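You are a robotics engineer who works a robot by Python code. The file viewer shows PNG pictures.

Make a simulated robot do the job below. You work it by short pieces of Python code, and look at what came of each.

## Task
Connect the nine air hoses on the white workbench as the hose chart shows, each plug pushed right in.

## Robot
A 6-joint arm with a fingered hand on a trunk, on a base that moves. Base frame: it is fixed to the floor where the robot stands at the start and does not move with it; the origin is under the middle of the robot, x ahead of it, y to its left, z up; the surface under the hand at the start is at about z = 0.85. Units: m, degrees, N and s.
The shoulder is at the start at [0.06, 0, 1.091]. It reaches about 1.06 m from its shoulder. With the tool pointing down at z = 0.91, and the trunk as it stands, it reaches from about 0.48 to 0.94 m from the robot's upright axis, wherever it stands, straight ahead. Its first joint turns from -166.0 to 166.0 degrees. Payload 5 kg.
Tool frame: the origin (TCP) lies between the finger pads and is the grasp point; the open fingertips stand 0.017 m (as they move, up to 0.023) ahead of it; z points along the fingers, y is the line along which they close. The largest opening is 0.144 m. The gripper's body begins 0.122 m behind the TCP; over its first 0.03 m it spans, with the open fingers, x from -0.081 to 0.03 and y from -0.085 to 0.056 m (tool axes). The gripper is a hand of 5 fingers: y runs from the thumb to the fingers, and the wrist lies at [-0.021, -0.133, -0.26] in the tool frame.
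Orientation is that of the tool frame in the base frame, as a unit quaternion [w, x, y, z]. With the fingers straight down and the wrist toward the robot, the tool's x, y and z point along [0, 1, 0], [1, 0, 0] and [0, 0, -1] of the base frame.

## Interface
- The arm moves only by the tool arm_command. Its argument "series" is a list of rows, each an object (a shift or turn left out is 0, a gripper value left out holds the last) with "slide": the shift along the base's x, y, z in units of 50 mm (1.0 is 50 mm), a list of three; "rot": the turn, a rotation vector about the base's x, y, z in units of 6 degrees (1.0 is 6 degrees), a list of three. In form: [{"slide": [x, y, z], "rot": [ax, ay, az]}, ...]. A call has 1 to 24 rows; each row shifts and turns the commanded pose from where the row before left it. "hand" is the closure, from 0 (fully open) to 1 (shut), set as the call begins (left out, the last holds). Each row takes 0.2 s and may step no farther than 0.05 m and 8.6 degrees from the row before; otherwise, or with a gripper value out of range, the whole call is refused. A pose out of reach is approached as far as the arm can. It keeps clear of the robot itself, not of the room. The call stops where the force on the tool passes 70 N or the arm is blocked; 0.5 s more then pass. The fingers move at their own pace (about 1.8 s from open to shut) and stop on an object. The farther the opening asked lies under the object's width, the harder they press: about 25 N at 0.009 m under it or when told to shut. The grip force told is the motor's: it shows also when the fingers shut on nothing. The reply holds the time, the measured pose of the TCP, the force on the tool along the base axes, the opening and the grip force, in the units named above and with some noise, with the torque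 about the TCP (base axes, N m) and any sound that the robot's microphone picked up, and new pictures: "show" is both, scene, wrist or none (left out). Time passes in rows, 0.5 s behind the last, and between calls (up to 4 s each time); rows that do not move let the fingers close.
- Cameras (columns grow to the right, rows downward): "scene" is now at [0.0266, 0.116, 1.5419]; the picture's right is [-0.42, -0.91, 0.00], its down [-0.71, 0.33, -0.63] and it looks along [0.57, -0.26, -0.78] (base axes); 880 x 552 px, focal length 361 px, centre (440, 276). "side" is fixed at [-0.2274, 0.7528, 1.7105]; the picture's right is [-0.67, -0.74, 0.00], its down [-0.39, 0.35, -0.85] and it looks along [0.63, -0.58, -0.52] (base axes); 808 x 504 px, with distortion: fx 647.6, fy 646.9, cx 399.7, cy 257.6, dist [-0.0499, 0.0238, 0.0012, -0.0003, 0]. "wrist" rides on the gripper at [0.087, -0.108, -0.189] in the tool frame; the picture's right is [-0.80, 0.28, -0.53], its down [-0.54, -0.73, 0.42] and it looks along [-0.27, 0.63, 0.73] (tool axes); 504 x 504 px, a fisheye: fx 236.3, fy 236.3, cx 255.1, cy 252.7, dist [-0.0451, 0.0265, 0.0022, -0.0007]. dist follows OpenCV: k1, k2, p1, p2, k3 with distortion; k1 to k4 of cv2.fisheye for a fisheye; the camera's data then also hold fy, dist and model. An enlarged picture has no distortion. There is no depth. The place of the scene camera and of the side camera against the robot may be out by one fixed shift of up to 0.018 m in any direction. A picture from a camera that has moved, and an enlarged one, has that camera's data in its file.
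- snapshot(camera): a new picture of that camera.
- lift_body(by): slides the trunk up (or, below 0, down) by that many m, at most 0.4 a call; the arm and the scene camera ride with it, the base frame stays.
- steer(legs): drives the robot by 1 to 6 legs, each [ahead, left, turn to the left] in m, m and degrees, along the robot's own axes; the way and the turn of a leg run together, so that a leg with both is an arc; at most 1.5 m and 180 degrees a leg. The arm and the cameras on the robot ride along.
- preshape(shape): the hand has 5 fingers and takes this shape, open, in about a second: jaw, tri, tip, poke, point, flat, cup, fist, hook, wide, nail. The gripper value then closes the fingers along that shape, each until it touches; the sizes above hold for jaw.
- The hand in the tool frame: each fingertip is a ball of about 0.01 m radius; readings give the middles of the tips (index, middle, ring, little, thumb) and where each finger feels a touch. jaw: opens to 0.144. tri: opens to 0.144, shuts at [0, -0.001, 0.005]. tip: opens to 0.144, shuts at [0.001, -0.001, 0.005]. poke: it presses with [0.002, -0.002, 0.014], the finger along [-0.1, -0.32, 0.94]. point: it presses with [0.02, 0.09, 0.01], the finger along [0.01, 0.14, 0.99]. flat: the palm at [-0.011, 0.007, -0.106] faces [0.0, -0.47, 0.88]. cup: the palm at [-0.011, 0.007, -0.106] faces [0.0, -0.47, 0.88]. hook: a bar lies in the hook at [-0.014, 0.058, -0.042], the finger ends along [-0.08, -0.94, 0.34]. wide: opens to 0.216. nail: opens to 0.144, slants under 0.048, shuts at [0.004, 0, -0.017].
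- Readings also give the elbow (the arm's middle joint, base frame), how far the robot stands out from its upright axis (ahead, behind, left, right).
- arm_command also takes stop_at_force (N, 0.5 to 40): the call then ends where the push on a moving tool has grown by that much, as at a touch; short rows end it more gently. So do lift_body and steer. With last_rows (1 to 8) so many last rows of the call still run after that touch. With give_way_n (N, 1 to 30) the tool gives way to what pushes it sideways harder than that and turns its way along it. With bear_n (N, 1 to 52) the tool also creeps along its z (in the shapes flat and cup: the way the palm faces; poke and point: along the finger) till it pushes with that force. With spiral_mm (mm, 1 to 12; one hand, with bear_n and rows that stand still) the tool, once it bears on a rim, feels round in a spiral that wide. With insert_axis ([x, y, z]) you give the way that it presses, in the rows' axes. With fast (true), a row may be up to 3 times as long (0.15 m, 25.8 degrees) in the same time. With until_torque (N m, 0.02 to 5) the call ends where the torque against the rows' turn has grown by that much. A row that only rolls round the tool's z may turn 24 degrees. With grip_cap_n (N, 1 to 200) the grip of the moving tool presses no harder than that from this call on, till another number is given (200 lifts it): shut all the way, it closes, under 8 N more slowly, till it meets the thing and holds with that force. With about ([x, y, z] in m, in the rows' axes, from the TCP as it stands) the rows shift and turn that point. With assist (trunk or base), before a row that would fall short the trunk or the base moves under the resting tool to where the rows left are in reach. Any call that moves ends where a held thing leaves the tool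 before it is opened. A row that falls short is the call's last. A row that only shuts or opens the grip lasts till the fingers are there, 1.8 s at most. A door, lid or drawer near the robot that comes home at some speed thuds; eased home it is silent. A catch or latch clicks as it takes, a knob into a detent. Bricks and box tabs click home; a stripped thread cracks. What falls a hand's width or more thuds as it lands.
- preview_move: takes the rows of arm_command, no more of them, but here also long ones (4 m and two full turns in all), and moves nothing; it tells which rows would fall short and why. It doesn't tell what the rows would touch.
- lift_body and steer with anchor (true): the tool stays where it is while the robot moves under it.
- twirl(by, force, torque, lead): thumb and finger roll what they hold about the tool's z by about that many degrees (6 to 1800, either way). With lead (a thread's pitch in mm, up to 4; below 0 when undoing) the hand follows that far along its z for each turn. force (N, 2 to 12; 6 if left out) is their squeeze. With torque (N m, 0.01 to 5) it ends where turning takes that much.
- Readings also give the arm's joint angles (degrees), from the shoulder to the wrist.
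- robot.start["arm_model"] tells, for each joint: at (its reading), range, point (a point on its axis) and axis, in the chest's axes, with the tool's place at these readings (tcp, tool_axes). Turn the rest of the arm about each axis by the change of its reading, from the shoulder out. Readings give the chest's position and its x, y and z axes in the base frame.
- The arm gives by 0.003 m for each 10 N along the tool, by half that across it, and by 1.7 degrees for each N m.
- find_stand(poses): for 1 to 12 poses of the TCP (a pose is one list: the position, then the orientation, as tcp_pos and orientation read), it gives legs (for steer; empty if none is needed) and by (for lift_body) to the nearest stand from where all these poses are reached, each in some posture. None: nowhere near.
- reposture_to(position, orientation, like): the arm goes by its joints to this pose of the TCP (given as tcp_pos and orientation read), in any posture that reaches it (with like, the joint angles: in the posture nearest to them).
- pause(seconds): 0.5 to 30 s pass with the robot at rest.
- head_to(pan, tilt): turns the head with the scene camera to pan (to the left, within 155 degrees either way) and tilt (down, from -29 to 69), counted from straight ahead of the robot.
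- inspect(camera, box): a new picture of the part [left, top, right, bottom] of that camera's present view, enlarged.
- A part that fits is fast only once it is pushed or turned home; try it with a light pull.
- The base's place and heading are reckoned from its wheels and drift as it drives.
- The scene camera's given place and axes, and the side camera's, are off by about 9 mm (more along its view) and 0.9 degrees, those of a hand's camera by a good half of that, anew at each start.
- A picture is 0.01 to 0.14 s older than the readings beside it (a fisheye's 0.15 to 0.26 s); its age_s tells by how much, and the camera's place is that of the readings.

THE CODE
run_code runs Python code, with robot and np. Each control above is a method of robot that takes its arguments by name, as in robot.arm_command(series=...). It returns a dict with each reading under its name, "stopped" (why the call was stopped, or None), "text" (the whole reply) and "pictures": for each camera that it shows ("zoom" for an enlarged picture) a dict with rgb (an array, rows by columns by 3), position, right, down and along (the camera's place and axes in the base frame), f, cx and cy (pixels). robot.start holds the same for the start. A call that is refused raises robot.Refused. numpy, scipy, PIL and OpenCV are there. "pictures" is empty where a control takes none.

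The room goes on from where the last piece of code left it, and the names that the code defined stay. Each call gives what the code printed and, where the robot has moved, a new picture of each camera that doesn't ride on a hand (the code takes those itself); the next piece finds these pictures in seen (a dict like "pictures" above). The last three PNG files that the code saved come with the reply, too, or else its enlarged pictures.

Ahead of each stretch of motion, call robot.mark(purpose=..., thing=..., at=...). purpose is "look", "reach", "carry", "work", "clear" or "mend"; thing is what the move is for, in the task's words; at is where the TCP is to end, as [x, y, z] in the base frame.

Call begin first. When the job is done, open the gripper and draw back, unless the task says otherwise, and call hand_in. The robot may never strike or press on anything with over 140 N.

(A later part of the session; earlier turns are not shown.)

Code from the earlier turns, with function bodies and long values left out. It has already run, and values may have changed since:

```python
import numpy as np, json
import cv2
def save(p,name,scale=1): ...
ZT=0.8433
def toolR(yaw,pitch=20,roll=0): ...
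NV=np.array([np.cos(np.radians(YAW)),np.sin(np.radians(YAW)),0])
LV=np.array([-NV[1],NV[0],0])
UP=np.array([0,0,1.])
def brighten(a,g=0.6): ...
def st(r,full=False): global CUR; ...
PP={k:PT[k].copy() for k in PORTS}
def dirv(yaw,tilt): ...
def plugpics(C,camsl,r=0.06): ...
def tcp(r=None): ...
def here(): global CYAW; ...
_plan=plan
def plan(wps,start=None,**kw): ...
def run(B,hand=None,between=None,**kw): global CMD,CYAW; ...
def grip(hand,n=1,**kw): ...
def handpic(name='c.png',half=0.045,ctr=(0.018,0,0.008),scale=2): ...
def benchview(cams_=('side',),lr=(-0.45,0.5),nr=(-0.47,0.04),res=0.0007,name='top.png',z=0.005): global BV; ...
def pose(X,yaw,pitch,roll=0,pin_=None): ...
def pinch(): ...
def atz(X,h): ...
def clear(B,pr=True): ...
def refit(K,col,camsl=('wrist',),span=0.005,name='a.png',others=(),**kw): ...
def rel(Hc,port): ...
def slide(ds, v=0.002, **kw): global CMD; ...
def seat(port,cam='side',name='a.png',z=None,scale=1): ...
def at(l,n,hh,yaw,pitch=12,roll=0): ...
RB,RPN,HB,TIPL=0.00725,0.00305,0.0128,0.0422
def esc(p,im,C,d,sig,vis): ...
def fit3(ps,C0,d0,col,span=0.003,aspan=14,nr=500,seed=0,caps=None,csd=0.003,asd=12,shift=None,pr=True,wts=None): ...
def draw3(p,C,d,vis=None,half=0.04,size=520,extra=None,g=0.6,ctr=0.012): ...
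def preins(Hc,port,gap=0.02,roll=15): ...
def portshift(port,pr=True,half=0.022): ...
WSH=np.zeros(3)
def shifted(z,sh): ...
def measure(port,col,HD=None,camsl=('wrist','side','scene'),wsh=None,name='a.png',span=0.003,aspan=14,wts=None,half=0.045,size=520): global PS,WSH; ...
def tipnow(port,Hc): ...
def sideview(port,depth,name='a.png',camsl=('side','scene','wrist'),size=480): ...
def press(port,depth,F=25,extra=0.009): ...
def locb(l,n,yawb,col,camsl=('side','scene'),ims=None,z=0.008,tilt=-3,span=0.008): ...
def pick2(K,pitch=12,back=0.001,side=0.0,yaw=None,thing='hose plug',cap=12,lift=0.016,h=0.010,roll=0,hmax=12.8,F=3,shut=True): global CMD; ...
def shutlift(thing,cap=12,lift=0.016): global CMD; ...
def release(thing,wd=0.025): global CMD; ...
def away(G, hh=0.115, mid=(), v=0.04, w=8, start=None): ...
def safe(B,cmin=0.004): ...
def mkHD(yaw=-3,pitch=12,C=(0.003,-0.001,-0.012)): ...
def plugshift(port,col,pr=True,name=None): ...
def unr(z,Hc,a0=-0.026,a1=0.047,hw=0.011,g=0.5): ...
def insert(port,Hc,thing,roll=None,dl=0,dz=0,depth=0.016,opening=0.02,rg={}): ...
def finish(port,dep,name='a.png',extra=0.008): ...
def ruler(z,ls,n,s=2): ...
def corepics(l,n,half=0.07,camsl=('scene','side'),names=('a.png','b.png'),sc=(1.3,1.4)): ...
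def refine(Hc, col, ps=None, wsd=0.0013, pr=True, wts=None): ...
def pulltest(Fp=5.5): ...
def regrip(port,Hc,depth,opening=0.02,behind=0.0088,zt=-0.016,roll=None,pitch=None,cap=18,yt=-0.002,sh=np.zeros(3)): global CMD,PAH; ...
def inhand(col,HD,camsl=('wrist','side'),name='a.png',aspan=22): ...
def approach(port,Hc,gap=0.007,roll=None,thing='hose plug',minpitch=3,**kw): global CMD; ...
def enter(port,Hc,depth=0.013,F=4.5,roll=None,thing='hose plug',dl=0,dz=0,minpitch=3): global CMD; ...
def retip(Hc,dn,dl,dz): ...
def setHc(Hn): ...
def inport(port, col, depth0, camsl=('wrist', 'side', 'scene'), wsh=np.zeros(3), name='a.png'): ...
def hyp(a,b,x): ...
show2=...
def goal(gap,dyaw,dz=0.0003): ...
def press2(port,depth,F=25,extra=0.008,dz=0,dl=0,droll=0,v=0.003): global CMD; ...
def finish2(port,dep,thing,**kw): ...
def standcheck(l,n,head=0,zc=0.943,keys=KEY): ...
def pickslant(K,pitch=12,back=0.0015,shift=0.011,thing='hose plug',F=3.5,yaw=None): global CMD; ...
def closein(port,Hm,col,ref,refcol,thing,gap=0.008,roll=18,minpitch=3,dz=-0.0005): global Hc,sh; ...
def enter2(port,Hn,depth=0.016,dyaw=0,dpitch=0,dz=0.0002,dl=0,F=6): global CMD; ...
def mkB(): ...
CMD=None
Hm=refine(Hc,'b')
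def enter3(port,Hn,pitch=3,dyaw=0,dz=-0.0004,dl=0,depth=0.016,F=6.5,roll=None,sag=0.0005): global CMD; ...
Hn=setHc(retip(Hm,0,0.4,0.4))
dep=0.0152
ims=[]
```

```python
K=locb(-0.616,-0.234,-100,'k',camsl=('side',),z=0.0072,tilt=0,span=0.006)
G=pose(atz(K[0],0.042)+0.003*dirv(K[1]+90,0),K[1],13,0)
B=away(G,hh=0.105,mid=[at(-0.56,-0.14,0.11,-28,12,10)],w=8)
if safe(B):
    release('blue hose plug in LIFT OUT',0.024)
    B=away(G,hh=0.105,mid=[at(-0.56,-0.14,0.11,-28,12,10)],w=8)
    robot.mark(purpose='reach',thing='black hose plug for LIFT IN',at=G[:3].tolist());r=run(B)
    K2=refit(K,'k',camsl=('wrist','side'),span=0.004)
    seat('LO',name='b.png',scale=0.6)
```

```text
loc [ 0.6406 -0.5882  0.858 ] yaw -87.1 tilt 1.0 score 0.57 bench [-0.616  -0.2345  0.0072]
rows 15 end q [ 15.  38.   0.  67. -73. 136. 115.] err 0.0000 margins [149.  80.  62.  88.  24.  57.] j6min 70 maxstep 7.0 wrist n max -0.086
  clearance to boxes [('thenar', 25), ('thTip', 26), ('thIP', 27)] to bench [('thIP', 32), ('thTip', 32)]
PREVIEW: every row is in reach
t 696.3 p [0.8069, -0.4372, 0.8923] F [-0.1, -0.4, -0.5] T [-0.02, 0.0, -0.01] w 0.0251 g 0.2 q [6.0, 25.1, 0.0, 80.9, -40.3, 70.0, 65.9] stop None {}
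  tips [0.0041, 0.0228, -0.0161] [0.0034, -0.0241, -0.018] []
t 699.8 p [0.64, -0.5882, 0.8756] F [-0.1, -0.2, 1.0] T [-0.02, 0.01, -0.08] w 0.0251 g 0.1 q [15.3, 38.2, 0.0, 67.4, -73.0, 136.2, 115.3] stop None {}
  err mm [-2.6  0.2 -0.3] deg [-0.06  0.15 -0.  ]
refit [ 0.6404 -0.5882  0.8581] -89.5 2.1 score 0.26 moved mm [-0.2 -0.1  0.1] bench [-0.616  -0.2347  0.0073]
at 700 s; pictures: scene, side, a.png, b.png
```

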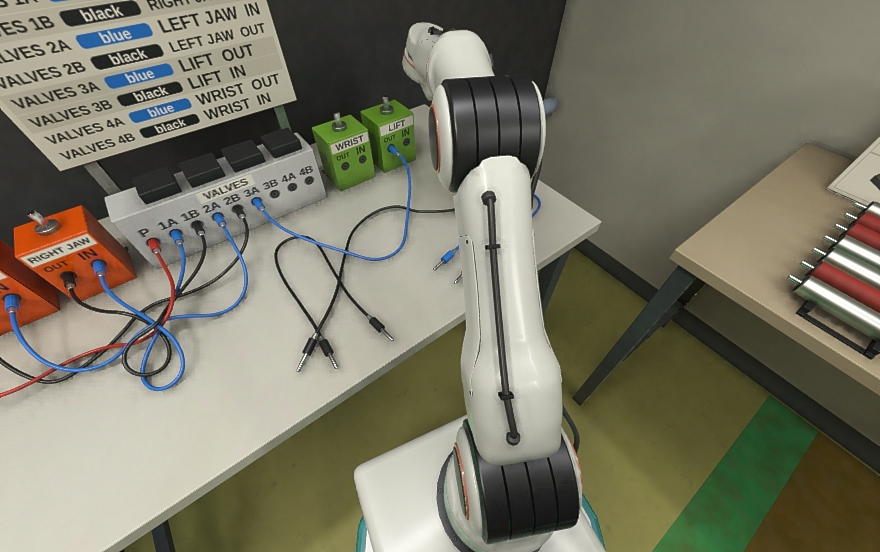

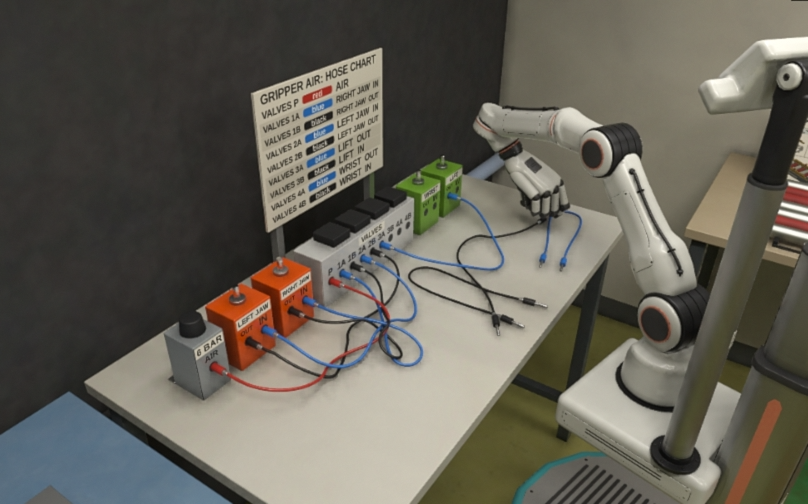

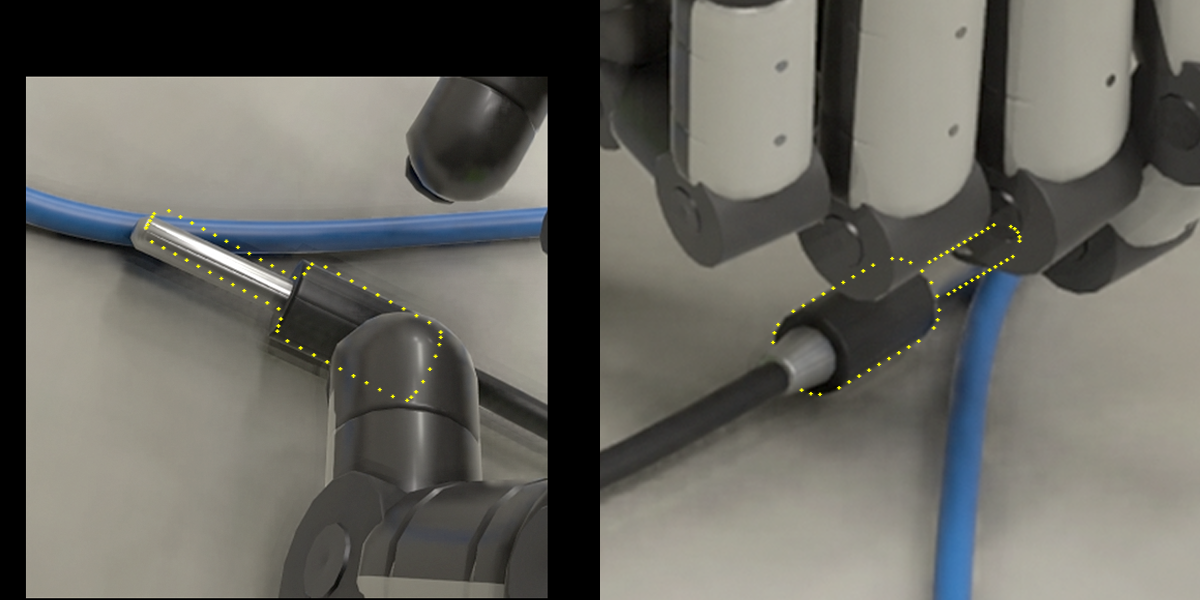

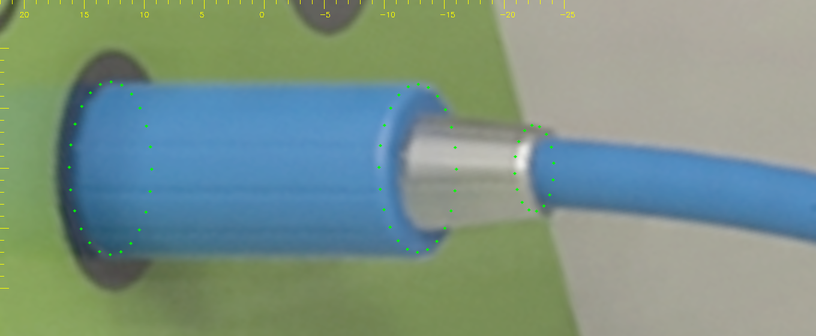

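```python
def pickslant(K,pitch=12,back=0.0015,path=((0.003,0.026),(0.004,0.019),(0.008,0.0145),(0.011,0.0115),(0.0115,0.006)),thing='hose plug',F=3.5,yaw=None,roll=0):
    global CMD
    C,yw,tl=K;m=here();lf=dirv(yw+90,0);X=C-back*dirv(yw,0);yw=yw if yaw is None else yaw;yw=m[3]+(yw-m[3]+180)%360-180
    W=[pose(atz(X+s*lf,h),yw,pitch,roll) for s,h in path]
    robot.mark(purpose='reach',thing=thing,at=W[-2][:3].tolist());CMD=None
    B=plan(W,v=0.004,w=2.5,ease=False);r=run(B,stop_at_force=F)
    p,R=tcp();hs=[round(float((p+R@f)[2]-ZT)*1000,1) for f in (CUR['fingertips'][0],CUR['fingertips'][4])];print('  tip heights',hs,'pinch along,left',round((pinch()-C)@dirv(yw,0)*1000,1),round((pinch()-C)@lf*1000,1))
    z=handpic(None,half=0.045,ctr=(0.012,0.005,-0.012));ps=[z]+plugpics(pinch()+0.005*dirv(yw,0),('side','scene'),0.04)
    save(np.hstack([cv2.resize(brighten(q['rgb'],0.75),(int(q['rgb'].shape[1]*400/q['rgb'].shape[0]),400)) for q in ps]),'a.png')
K3=(K[0]+0.0012*dirv(K[1],0)+0.0012*dirv(K[1]+90,0),-87.5,0)
pickslant(K3,pitch=15,back=0.002,path=((0.003,0.026),(0.004,0.019),(0.009,0.0158),(0.014,0.0132),(0.018,0.0105),(0.0185,0.005)),thing='black hose plug for LIFT IN',F=4)
```

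```text
t 702.9 p [0.6615, -0.5874, 0.8438] F [-0.4, 0.7, 2.1] T [-0.02, -0.03, -0.01] w 0.025 g 0.0 q [14.3, 42.7, 0.0, 64.5, -71.5, 133.4, 119.3] stop stopped in row 12: the force on the tool changed by as much as was asked; the commanded pose now lies on the row's line, as far along as the tool got {'touch': [None, None, None, None, [-0.0016, -0.0149, -0.0079]]}
  >> ['touch: [-, -, -, -, [-0.0016, -0.0149, -0.0079]]']
  tip heights [9.7, 11.7] pinch along,left -1.8 20.7
at 703 s; pictures: scene, side, a.png
```

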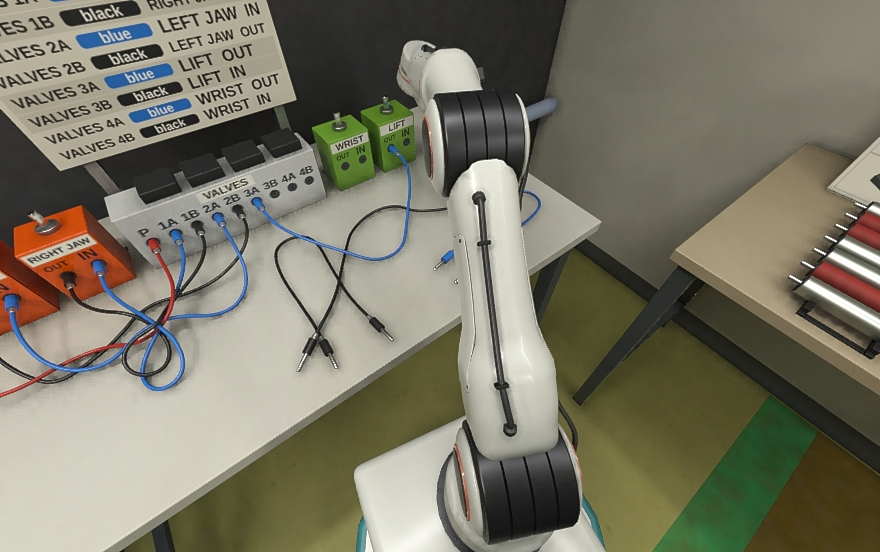

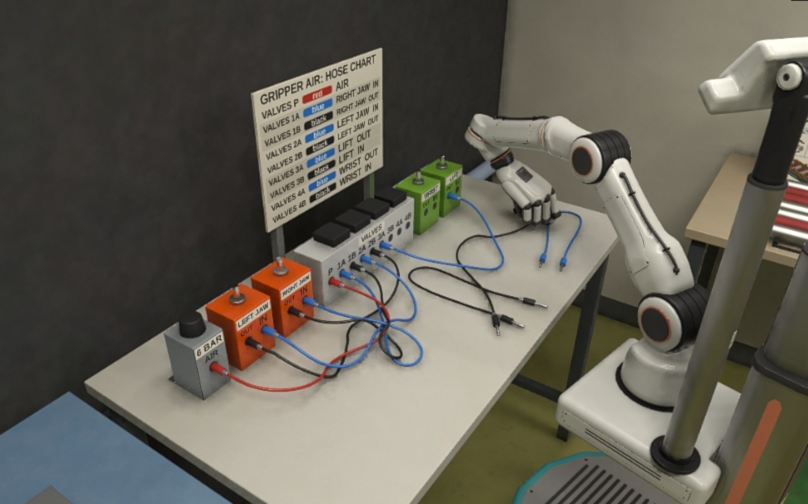

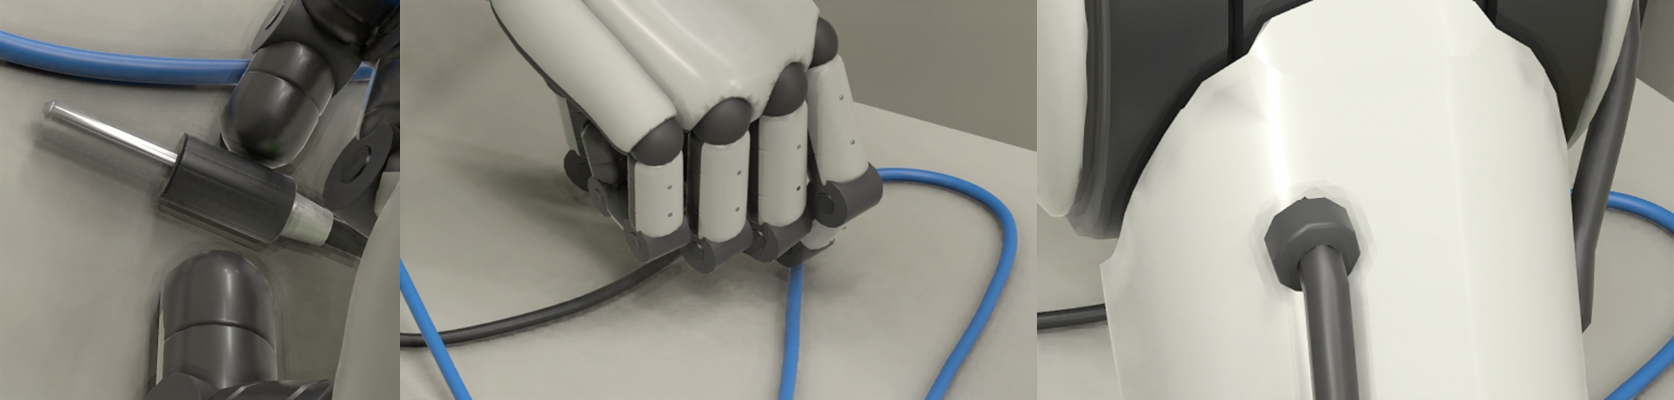

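```python
r=grip(1.0,n=4,grip_cap_n=5,bear_n=4);CMD=None
if r['gripper_width']>0.004:
    HD=mkHD(-2,12,C=(0.005,-0.0015,-0.0115));Gp=preins(HD,'LI',gap=0.022,roll=18)
    m=here();robot.mark(purpose='carry',thing='black hose plug to LIFT IN',at=Gp[:3].tolist())
    r=run(plan([m+[0,0,0.018,0,0,0]],v=0.008),grip_cap_n=14)
    handpic('c.png',half=0.045,ctr=(0.012,-0.005,-0.012),scale=1)
    if CUR['gripper_width']>0.004:
        B=plan([at(-0.65,-0.195,0.06,-78,18,4),at(-0.70,-0.16,0.115,-58,22,10)],v=0.02,w=6)
        if safe(B):
            r=run(B,grip_cap_n=16)
            o=benchview(('side',),lr=(-0.8,-0.05),nr=(-0.45,0.04),res=0.0007)
```

```text
t 705.0 p [0.6607, -0.5888, 0.8442] F [-1.7, -0.2, 4.7] T [0.01, 0.07, -0.02] w 0.0101 g 4.7 q [14.3, 42.9, 0.0, 64.4, -71.7, 133.6, 119.2] stop None {'touch': [[0.0047, 0.0073, -0.0151], None, None, None, [0.0021, -0.008, -0.0123]]}
  tips [0.0057, 0.0132, -0.0157] [0.0024, -0.0171, -0.0177] ['touch: [[0.0047, 0.0073, -0.0151], -, -, -, [0.0021, -0.008, -0.0123]]']
t 706.1 p [0.6601, -0.5899, 0.861] F [-1.1, -0.4, -0.3] T [-0.02, -0.01, -0.05] w 0.0082 g 5.8 q [14.4, 42.1, 0.0, 63.3, -73.8, 136.4, 116.4] stop None {'touch': [[0.0043, 0.0055, -0.0147], None, None, None, [0.0028, -0.0084, -0.0153]]}
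  >> ['touch: [[0.0043, 0.0055, -0.0147], -, -, -, [0.0028, -0.0084, -0.0153]]']
  err mm [-0.6 -1.1 -1.2] deg [0.02 0.   0.16]
rows 8 end q [ 16.  33.   0.  65. -67. 108. 110.] err 0.0000 margins [148.  76.  62.  90.  27.  56.] j6min 108 maxstep 5.0 wrist n max -0.068
  clearance to boxes [('wrist', 79), ('flange', 99), ('thMCP', 139)] to bench [('thIP', 17), ('thTip', 18)]
PREVIEW: every row is in reach
t 708.2 p [0.7368, -0.6526, 0.9465] F [0.6, -0.2, -0.4] T [-0.06, -0.01, 0.01] w 0.0083 g 7.1 q [16.0, 33.2, 0.0, 64.6, -67.3, 107.7, 110.3] stop None {'touch': [[0.0043, 0.0067, -0.0138], None, None, None, [0.003, -0.0084, -0.0163]]}
  >> ['touch: [[0.0043, 0.0067, -0.0138], -, -, -, [0.003, -0.0084, -0.0163]]']
  err mm [ 1.   1.3 -2.7] deg [-0.32  0.25  0.13]
at 708 s; pictures: scene, side, c.png, top0.png
```

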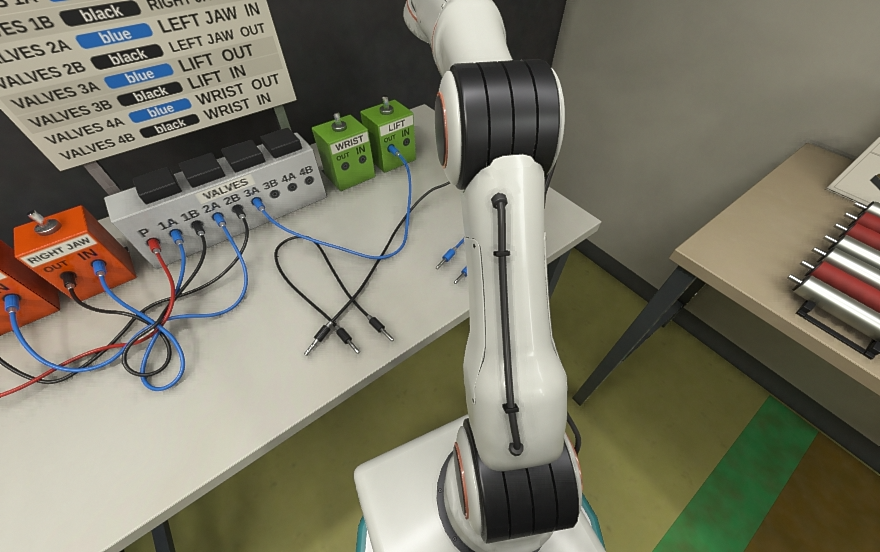

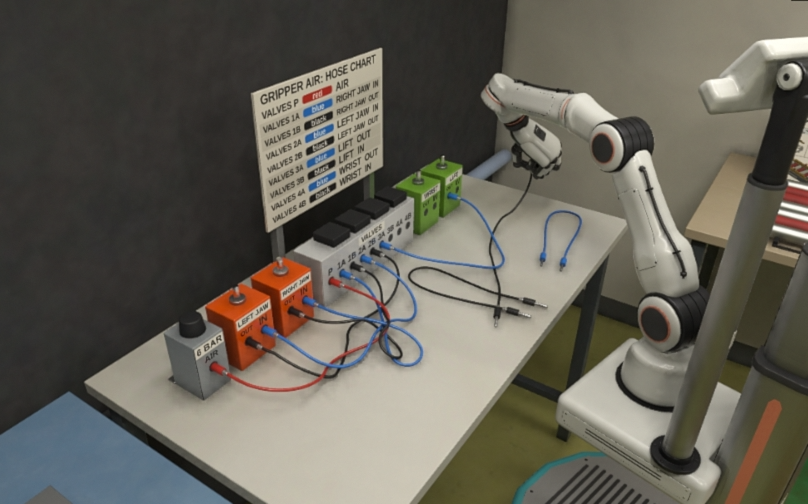

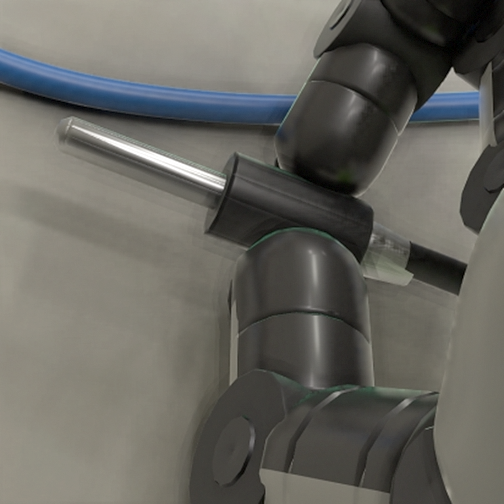

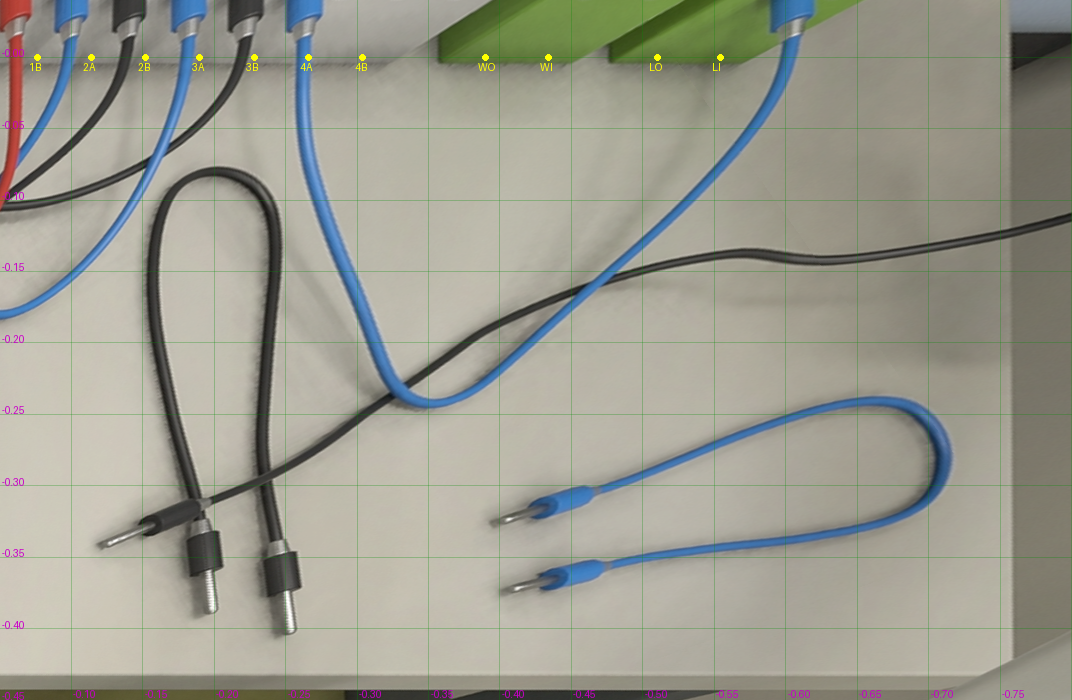

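```python
Gp=preins(HD,'LI',gap=0.016,roll=18)+[0,0,0.0005,0,0,0]
B=plan([at(-0.65,-0.128,0.10,-30,18,14),at(-0.578,-0.092,0.07,4,13,17),Gp+np.r_[-0.012*NV+0.002*UP-0.002*LV,-1,0,0],Gp],v=0.022,w=6)
if safe(B):
    r=run(B,grip_cap_n=16)
    sh,sc,_=plugshift('LO','b')
    Hc=measure('LI','k',HD,wsh=sh,name=None)
    Hm=refine(Hc,'k');Hm['e']=rel(Hm,'LI');show2(Hm)
```

```text
rows 14 end q [ 12.  24.   0.  81. -36.  70.  60.] err 0.0000 margins [148.  85.  61.  97.  57.  62.] j6min 68 maxstep 6.0 wrist n max -0.108
  clearance to boxes [('thenar', 49), ('thTip', 49), ('thIP', 49)] to bench [('ixDIP', 45), ('ixTip', 47)]
PREVIEW: every row is in reach
t 711.5 p [0.7956, -0.4846, 0.8969] F [0.6, 1.0, 0.4] T [0.03, 0.0, -0.05] w 0.0079 g 7.3 q [11.7, 24.6, 0.0, 80.8, -35.8, 69.6, 60.3] stop None {'touch': [[0.0042, 0.0061, -0.0125], None, None, None, [0.0019, -0.008, -0.0154]]}
  >> ['touch: [[0.0042, 0.0061, -0.0125], -, -, -, [0.0019, -0.008, -0.0154]]']
  err mm [ 1.1  0.4 -0.2] deg [-0.16 -0.   -0.05]
plugshift LO n -0.4 s -1.4 score 0.78 n,l,z [-0.4 -1.4  0. ]
   side port off l -0.1 z -0.4 (0.98)
fit3 C [ 0.0067 -0.0019 -0.0097] yaw -1.8 pitch 10.0 scores [0.58, 0.26, 0.18] alt [(0.136, [-1.5, 1.9, 8.1])]
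  tip n,l,z [-12.8   0.2   0.3] axis yaw -0.9 tilt 1.8
refine C [ 0.0068 -0.0016 -0.0097] yaw -2.2 pitch 9.9 wrist shift n,l,z [ 0.6  0.1 -0.2] scores [0.51, 0.31, 0.18]
  tip n,l,z [-12.1   0.2   0.3] axis yaw -0.6 tilt 2.1
at 711 s; pictures: scene, side, a.png
```

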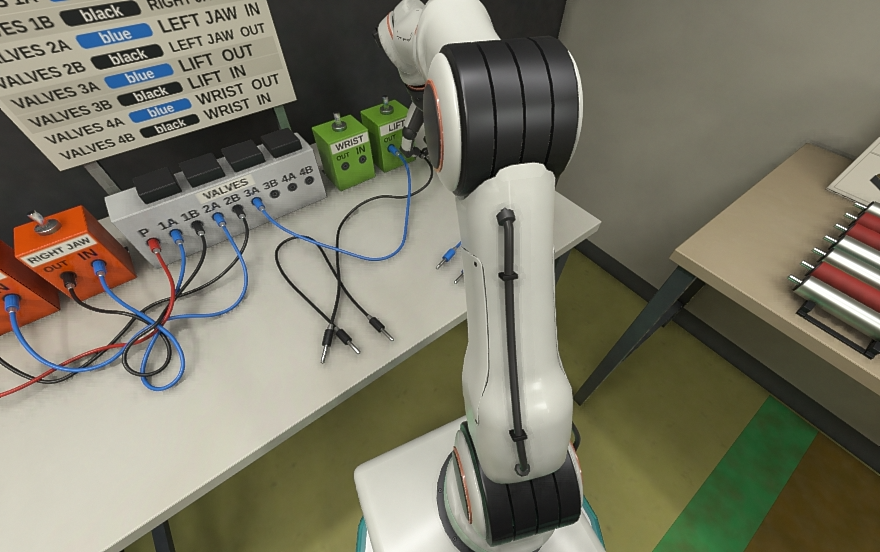

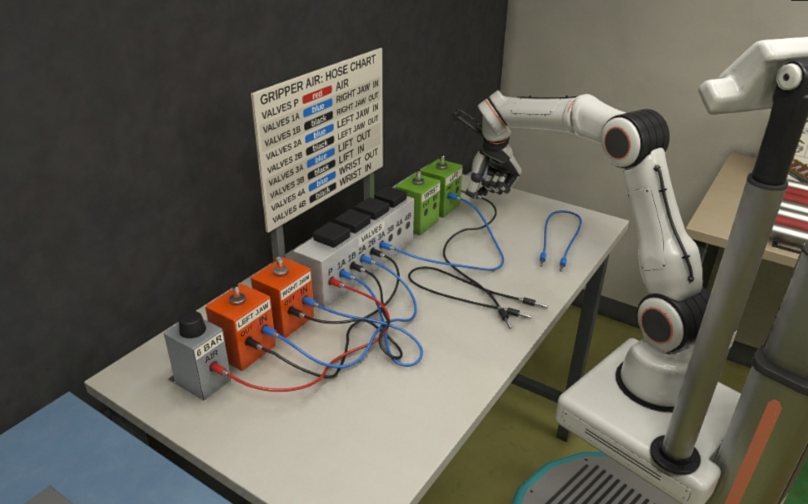

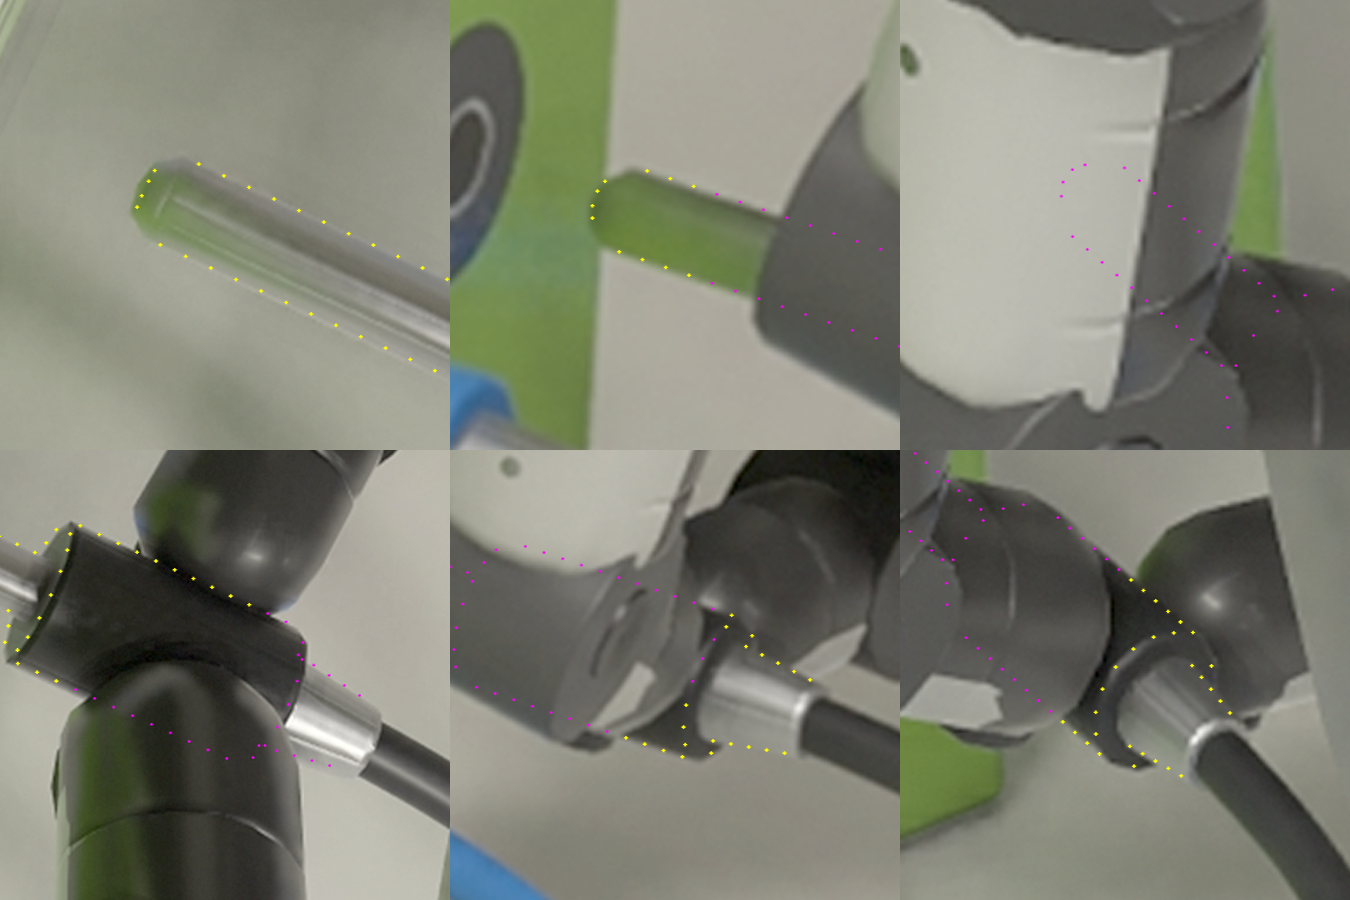

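```python
def remeasure(port,col,Hm,wsh):
    Hc=measure(port,col,Hm,wsh=wsh,span=0.0012,aspan=5,name=None);Hn=refine(Hc,col);Hn['e']=rel(Hn,port);return Hn
Hn=remeasure('LI','k',Hm,sh)
if np.abs(Hn['e']-Hm['e']).max()<1.5:
    robot.mark(purpose='work',thing='black hose plug into LIFT IN',at=(here()[:3]+0.028*NV).tolist())
    e=enter3('LI',Hn,pitch=here()[4]-1.5,dyaw=0.5,dz=-0.0002,sag=0.0006)
else: show2(Hn)
```

```text
side port off l -0.1 z -0.4 (0.98)
fit3 C [ 0.0067 -0.0018 -0.0095] yaw -2.0 pitch 10.0 scores [0.58, 0.27, 0.16] alt []
  tip n,l,z [-12.8   0.2   0.2] axis yaw -0.7 tilt 1.9
refine C [ 0.0068 -0.0017 -0.0096] yaw -2.4 pitch 10.1 wrist shift n,l,z [ 0.6  0.1 -0.2] scores [0.51, 0.31, 0.18]
  tip n,l,z [-12.1   0.4   0.1] axis yaw -0.4 tilt 1.9
  clearance to boxes [('thTip', 20), ('thIP', 20), ('thenar', 21)] to bench [('ixDIP', 45), ('ixTip', 47)]
t 714.0 p [0.8205, -0.4793, 0.8993] F [-4.2, -1.3, -0.2] T [-0.03, -0.08, -0.06] w 0.0077 g 15.1 q [10.6, 29.8, 0.0, 72.5, -37.7, 75.0, 57.5] stop None {'touch': [[0.0031, 0.0067, -0.0122], None, None, None, [0.0021, -0.0089, -0.0131]]}
  >> ['touch: [[0.0031, 0.0067, -0.0122], -, -, -, [0.0021, -0.0089, -0.0131]]']
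  err mm [-2.3 -0.4  0.4] deg [-0.16  0.14 -0.15]
  depth, centre l,z [13.6  0.1  1. ] F n,l,z [-4.4 -0.3 -0.2]
at 714 s; pictures: scene, side, a.png
```

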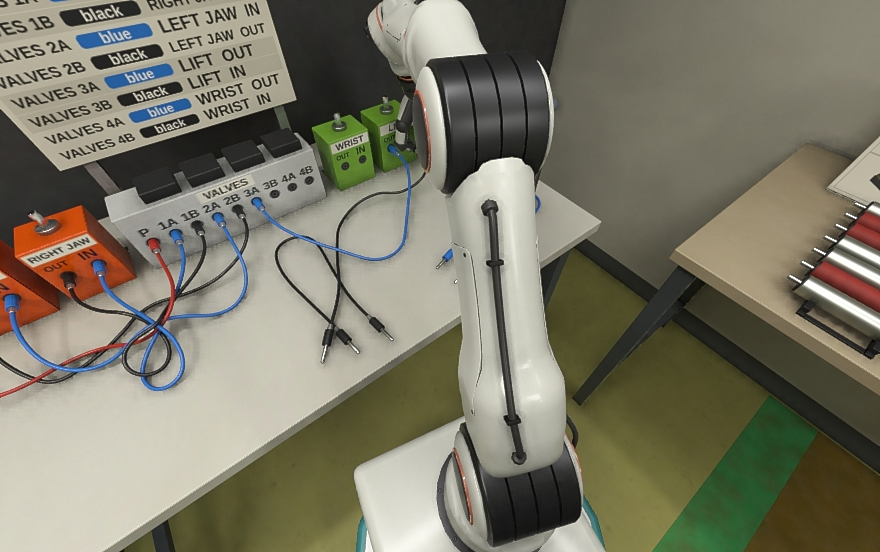

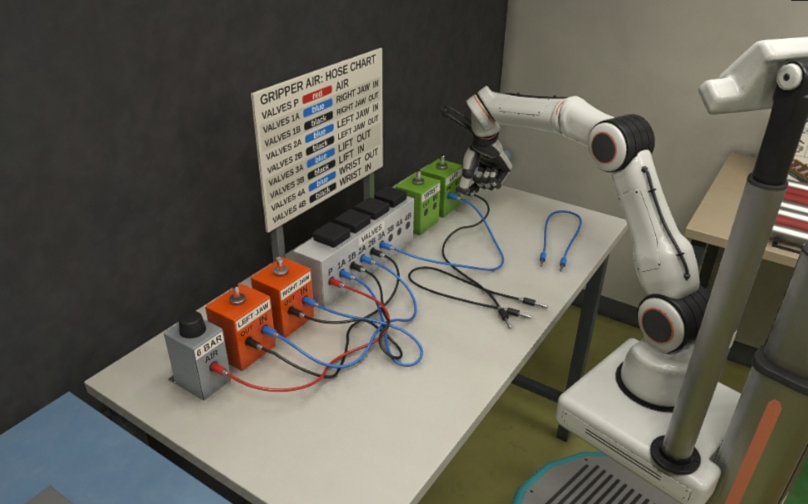

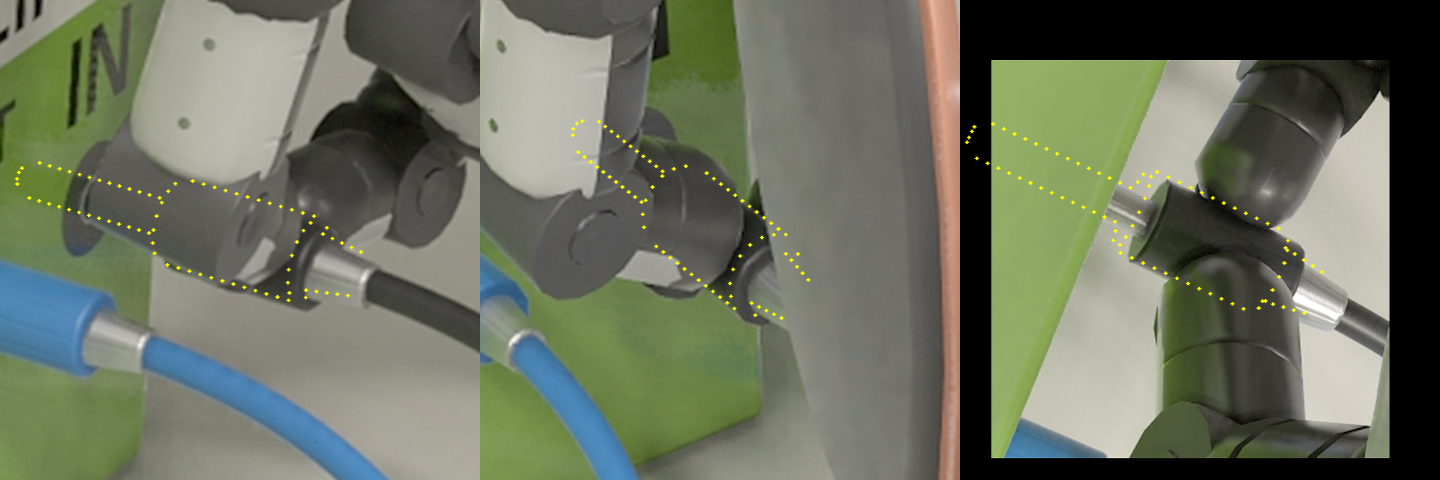

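```python
r=slide([(0.004,0,0.0003)],v=0.002,stop_at_force=6)
sh2,sc,_=plugshift('LO','b')
d2,Cp,dp=inport('LI','k',0.015,wsh=sh2 if sc>0.5 else sh,camsl=('wrist','side'),name='b.png')
if 0.0125<d2<0.019:
    r=regrip('LI',Hn,d2,behind=0.0096,zt=-0.0160,cap=15,pitch=11,roll=19)
    sh2,sc,_=plugshift('LO','b')
    d3,Cp,dp=inport('LI','k',d2,wsh=sh2)
```

```text
t 715.1 p [0.8243, -0.48, 0.8986] F [-3.4, 0.1, 0.7] T [0.01, -0.05, 0.01] w 0.0069 g 15.7 q [10.5, 30.4, 0.0, 71.7, -37.8, 75.2, 57.4] stop None {'touch': [[0.0004, 0.0049, -0.0109], None, None, None, [0.0009, -0.008, -0.0124]]}
  >> ['touch: [[0.0004, 0.0049, -0.0109], -, -, -, [0.0009, -0.008, -0.0124]]']
  err mm [-0.1 -1.6 -1. ] deg [0. 0. 0.]
  moved n,l,z [ 3.5 -1.6 -0.7] F n,l,z [-3.3  0.9  0.7]
plugshift LO n -1.0 s -2.4 score 0.84 n,l,z [-1.  -2.4  0.2]
inport depth 12.3 yaw -0.8 tilt 1.0 centre off l,z [ 0.5 -0.6] [np.float64(0.19), np.float64(0.18), np.float64(0.17), np.float64(0.16)]
at 715 s; pictures: scene, side, b.png
```

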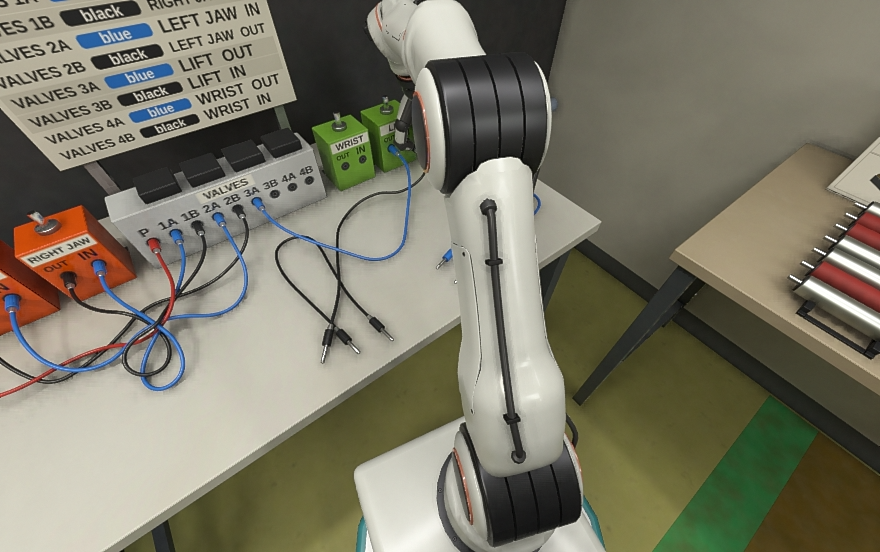

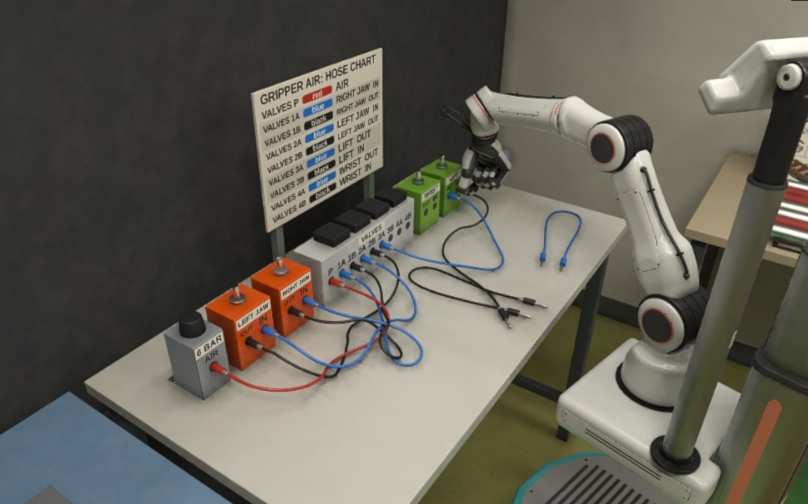

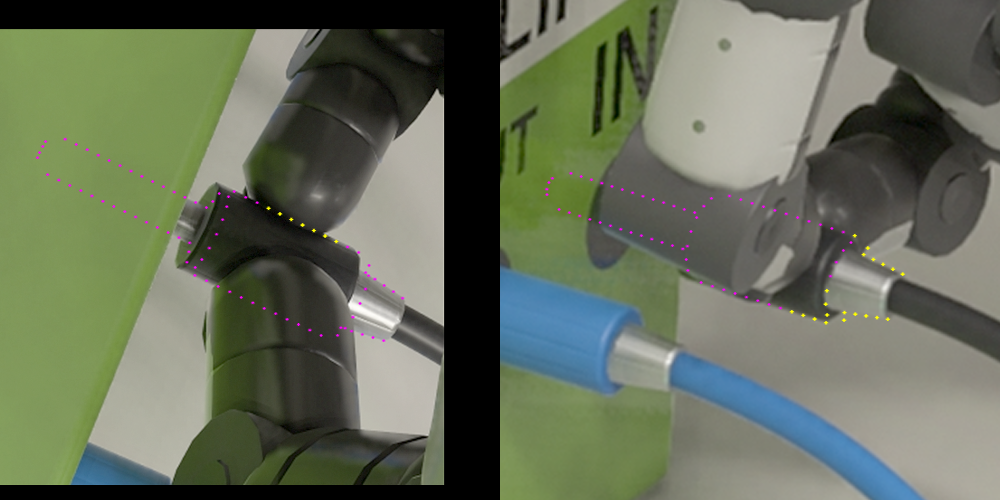

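```python
dep=0.0143
r=regrip('LI',Hn,dep,behind=0.0096,zt=-0.0160,cap=15,pitch=11,roll=19)
sh2,sc,_=plugshift('LO','b')
d3,Cp,dp=inport('LI','k',dep,wsh=sh2)
```

```text
t 717.3 p [0.8063, -0.4805, 0.8939] F [0.3, -0.1, 0.2] T [0.01, -0.02, -0.03] w 0.0202 g 0.1 q [11.8, 26.9, 0.0, 77.8, -34.5, 71.1, 57.6] stop None {}
  err mm [2.7 1.2 1.4] deg [-0.25 -0.03  0.18]
t 718.8 p [0.8058, -0.4805, 0.8937] F [-1.6, -1.0, 0.4] T [0.03, -0.01, -0.09] w 0.0026 g 8.2 q [11.8, 26.8, 0.0, 77.8, -34.4, 71.0, 57.1] stop None {'touch': [[0.0081, 0.0036, -0.0165], None, None, None, [0.0051, -0.0049, -0.0184]]}
  tips [0.0058, 0.012, -0.0165] [0.003, -0.0147, -0.0187] ['touch: [[0.0081, 0.0036, -0.0165], -, -, -, [0.0051, -0.0049, -0.0184]]']
  port axis in tool [ 0.0014 -0.001  -0.0156]
plugshift LO n -1.0 s -2.2 score 0.79 n,l,z [-1.  -2.2  0.1]
inport depth 14.8 yaw -0.8 tilt -0.5 centre off l,z [0.4 0.3] [np.float64(0.59), np.float64(0.59), np.float64(0.59), np.float64(0.59)]
at 719 s; pictures: scene, side, a.png
```

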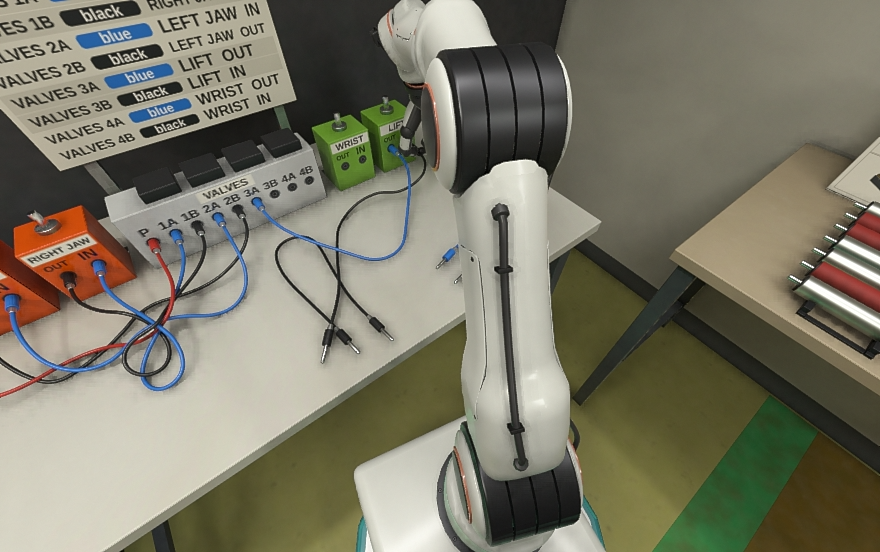

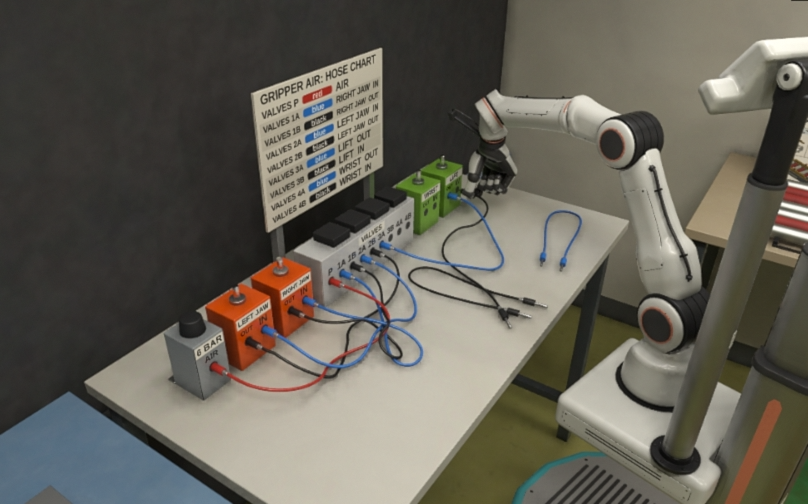

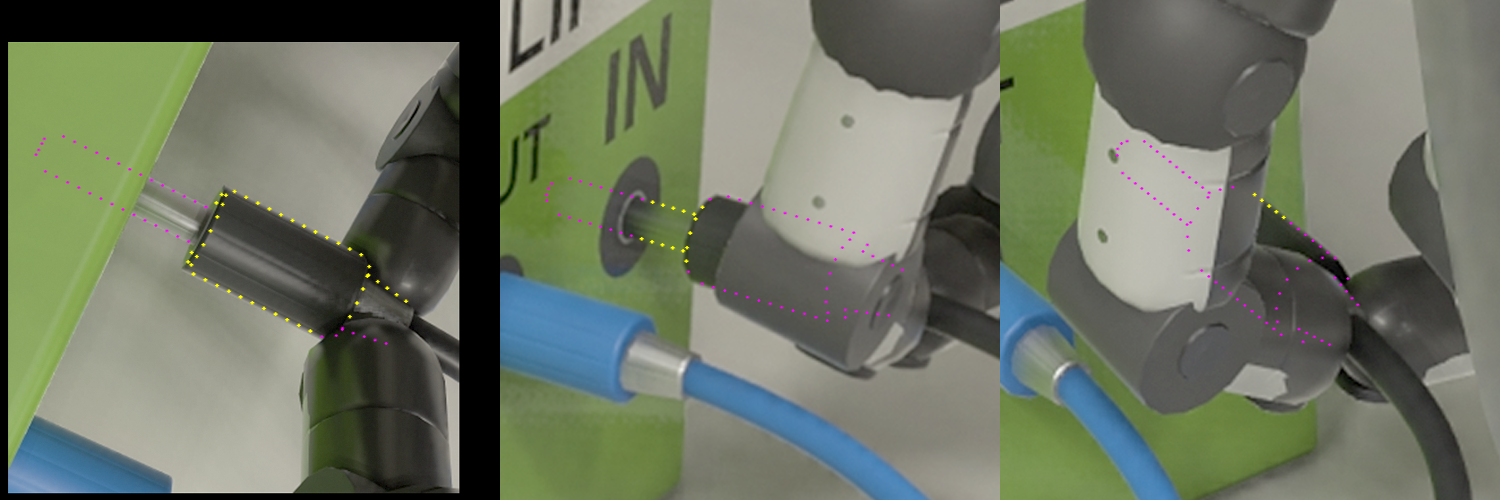

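```python
sn=finish2('LI',0.0155,'black hose plug',dz=0.0008,dl=0.0003)
sh2,sc,_=plugshift('LO','b'); sh3,sc,_=plugshift('LI','k')
o=benchview(('scene','side'),lr=(-0.6,-0.05),nr=(-0.45,0.04),res=0.0006)
```

```text
t 720.7 p [0.8228, -0.4788, 0.8936] F [-16.3, -4.6, -0.3] T [0.04, -0.22, -0.19] w 0.0018 g 14.6 q [11.3, 29.8, 0.0, 73.3, -35.0, 73.2, 56.9] stop None {'touch': [[0.008, 0.0049, -0.0163], None, None, None, [0.0028, -0.0055, -0.0182]], 'heard': 'snap'}
  >> ['touch: [[0.008, 0.0049, -0.0163], -, -, -, [0.0028, -0.0055, -0.0182]]', 'heard: snap']
  err mm [-4.2 -3.7 -0.9] deg [-0.32  0.08  0.14]
  moved n,l,z [16.9 -2.4 -0.1] F n,l,z [-16.9  -0.7  -0.3]
snap True
t 721.7 p [0.8175, -0.4759, 0.8919] F [7.4, -0.2, 0.2] T [0.02, 0.15, 0.04] w 0.0017 g 15.3 q [11.4, 28.9, 0.0, 74.7, -34.7, 72.3, 56.7] stop None {'touch': [[0.0062, 0.0037, -0.0166], None, None, None, [0.0043, -0.0045, -0.0187]]}
  >> ['touch: [[0.0062, 0.0037, -0.0166], -, -, -, [0.0043, -0.0045, -0.0187]]']
  err mm [ 4.5  5.3 -1.7] deg [ 0.47  0.08 -0.05]
  moved n,l,z [-4.5  4.1 -1.7] F n,l,z [ 7.1 -1.9  0.2]
pull 7.1
plugshift LO n -2.5 s 0.3 score 0.79 n,l,z [-2.4  0.3  0.4]
plugshift LI n 1.1 s 0.7 score 0.56 n,l,z [ 1.1  0.6 -0.3]
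at 722 s; pictures: scene, side, a.png, top0.png, top1.png
```

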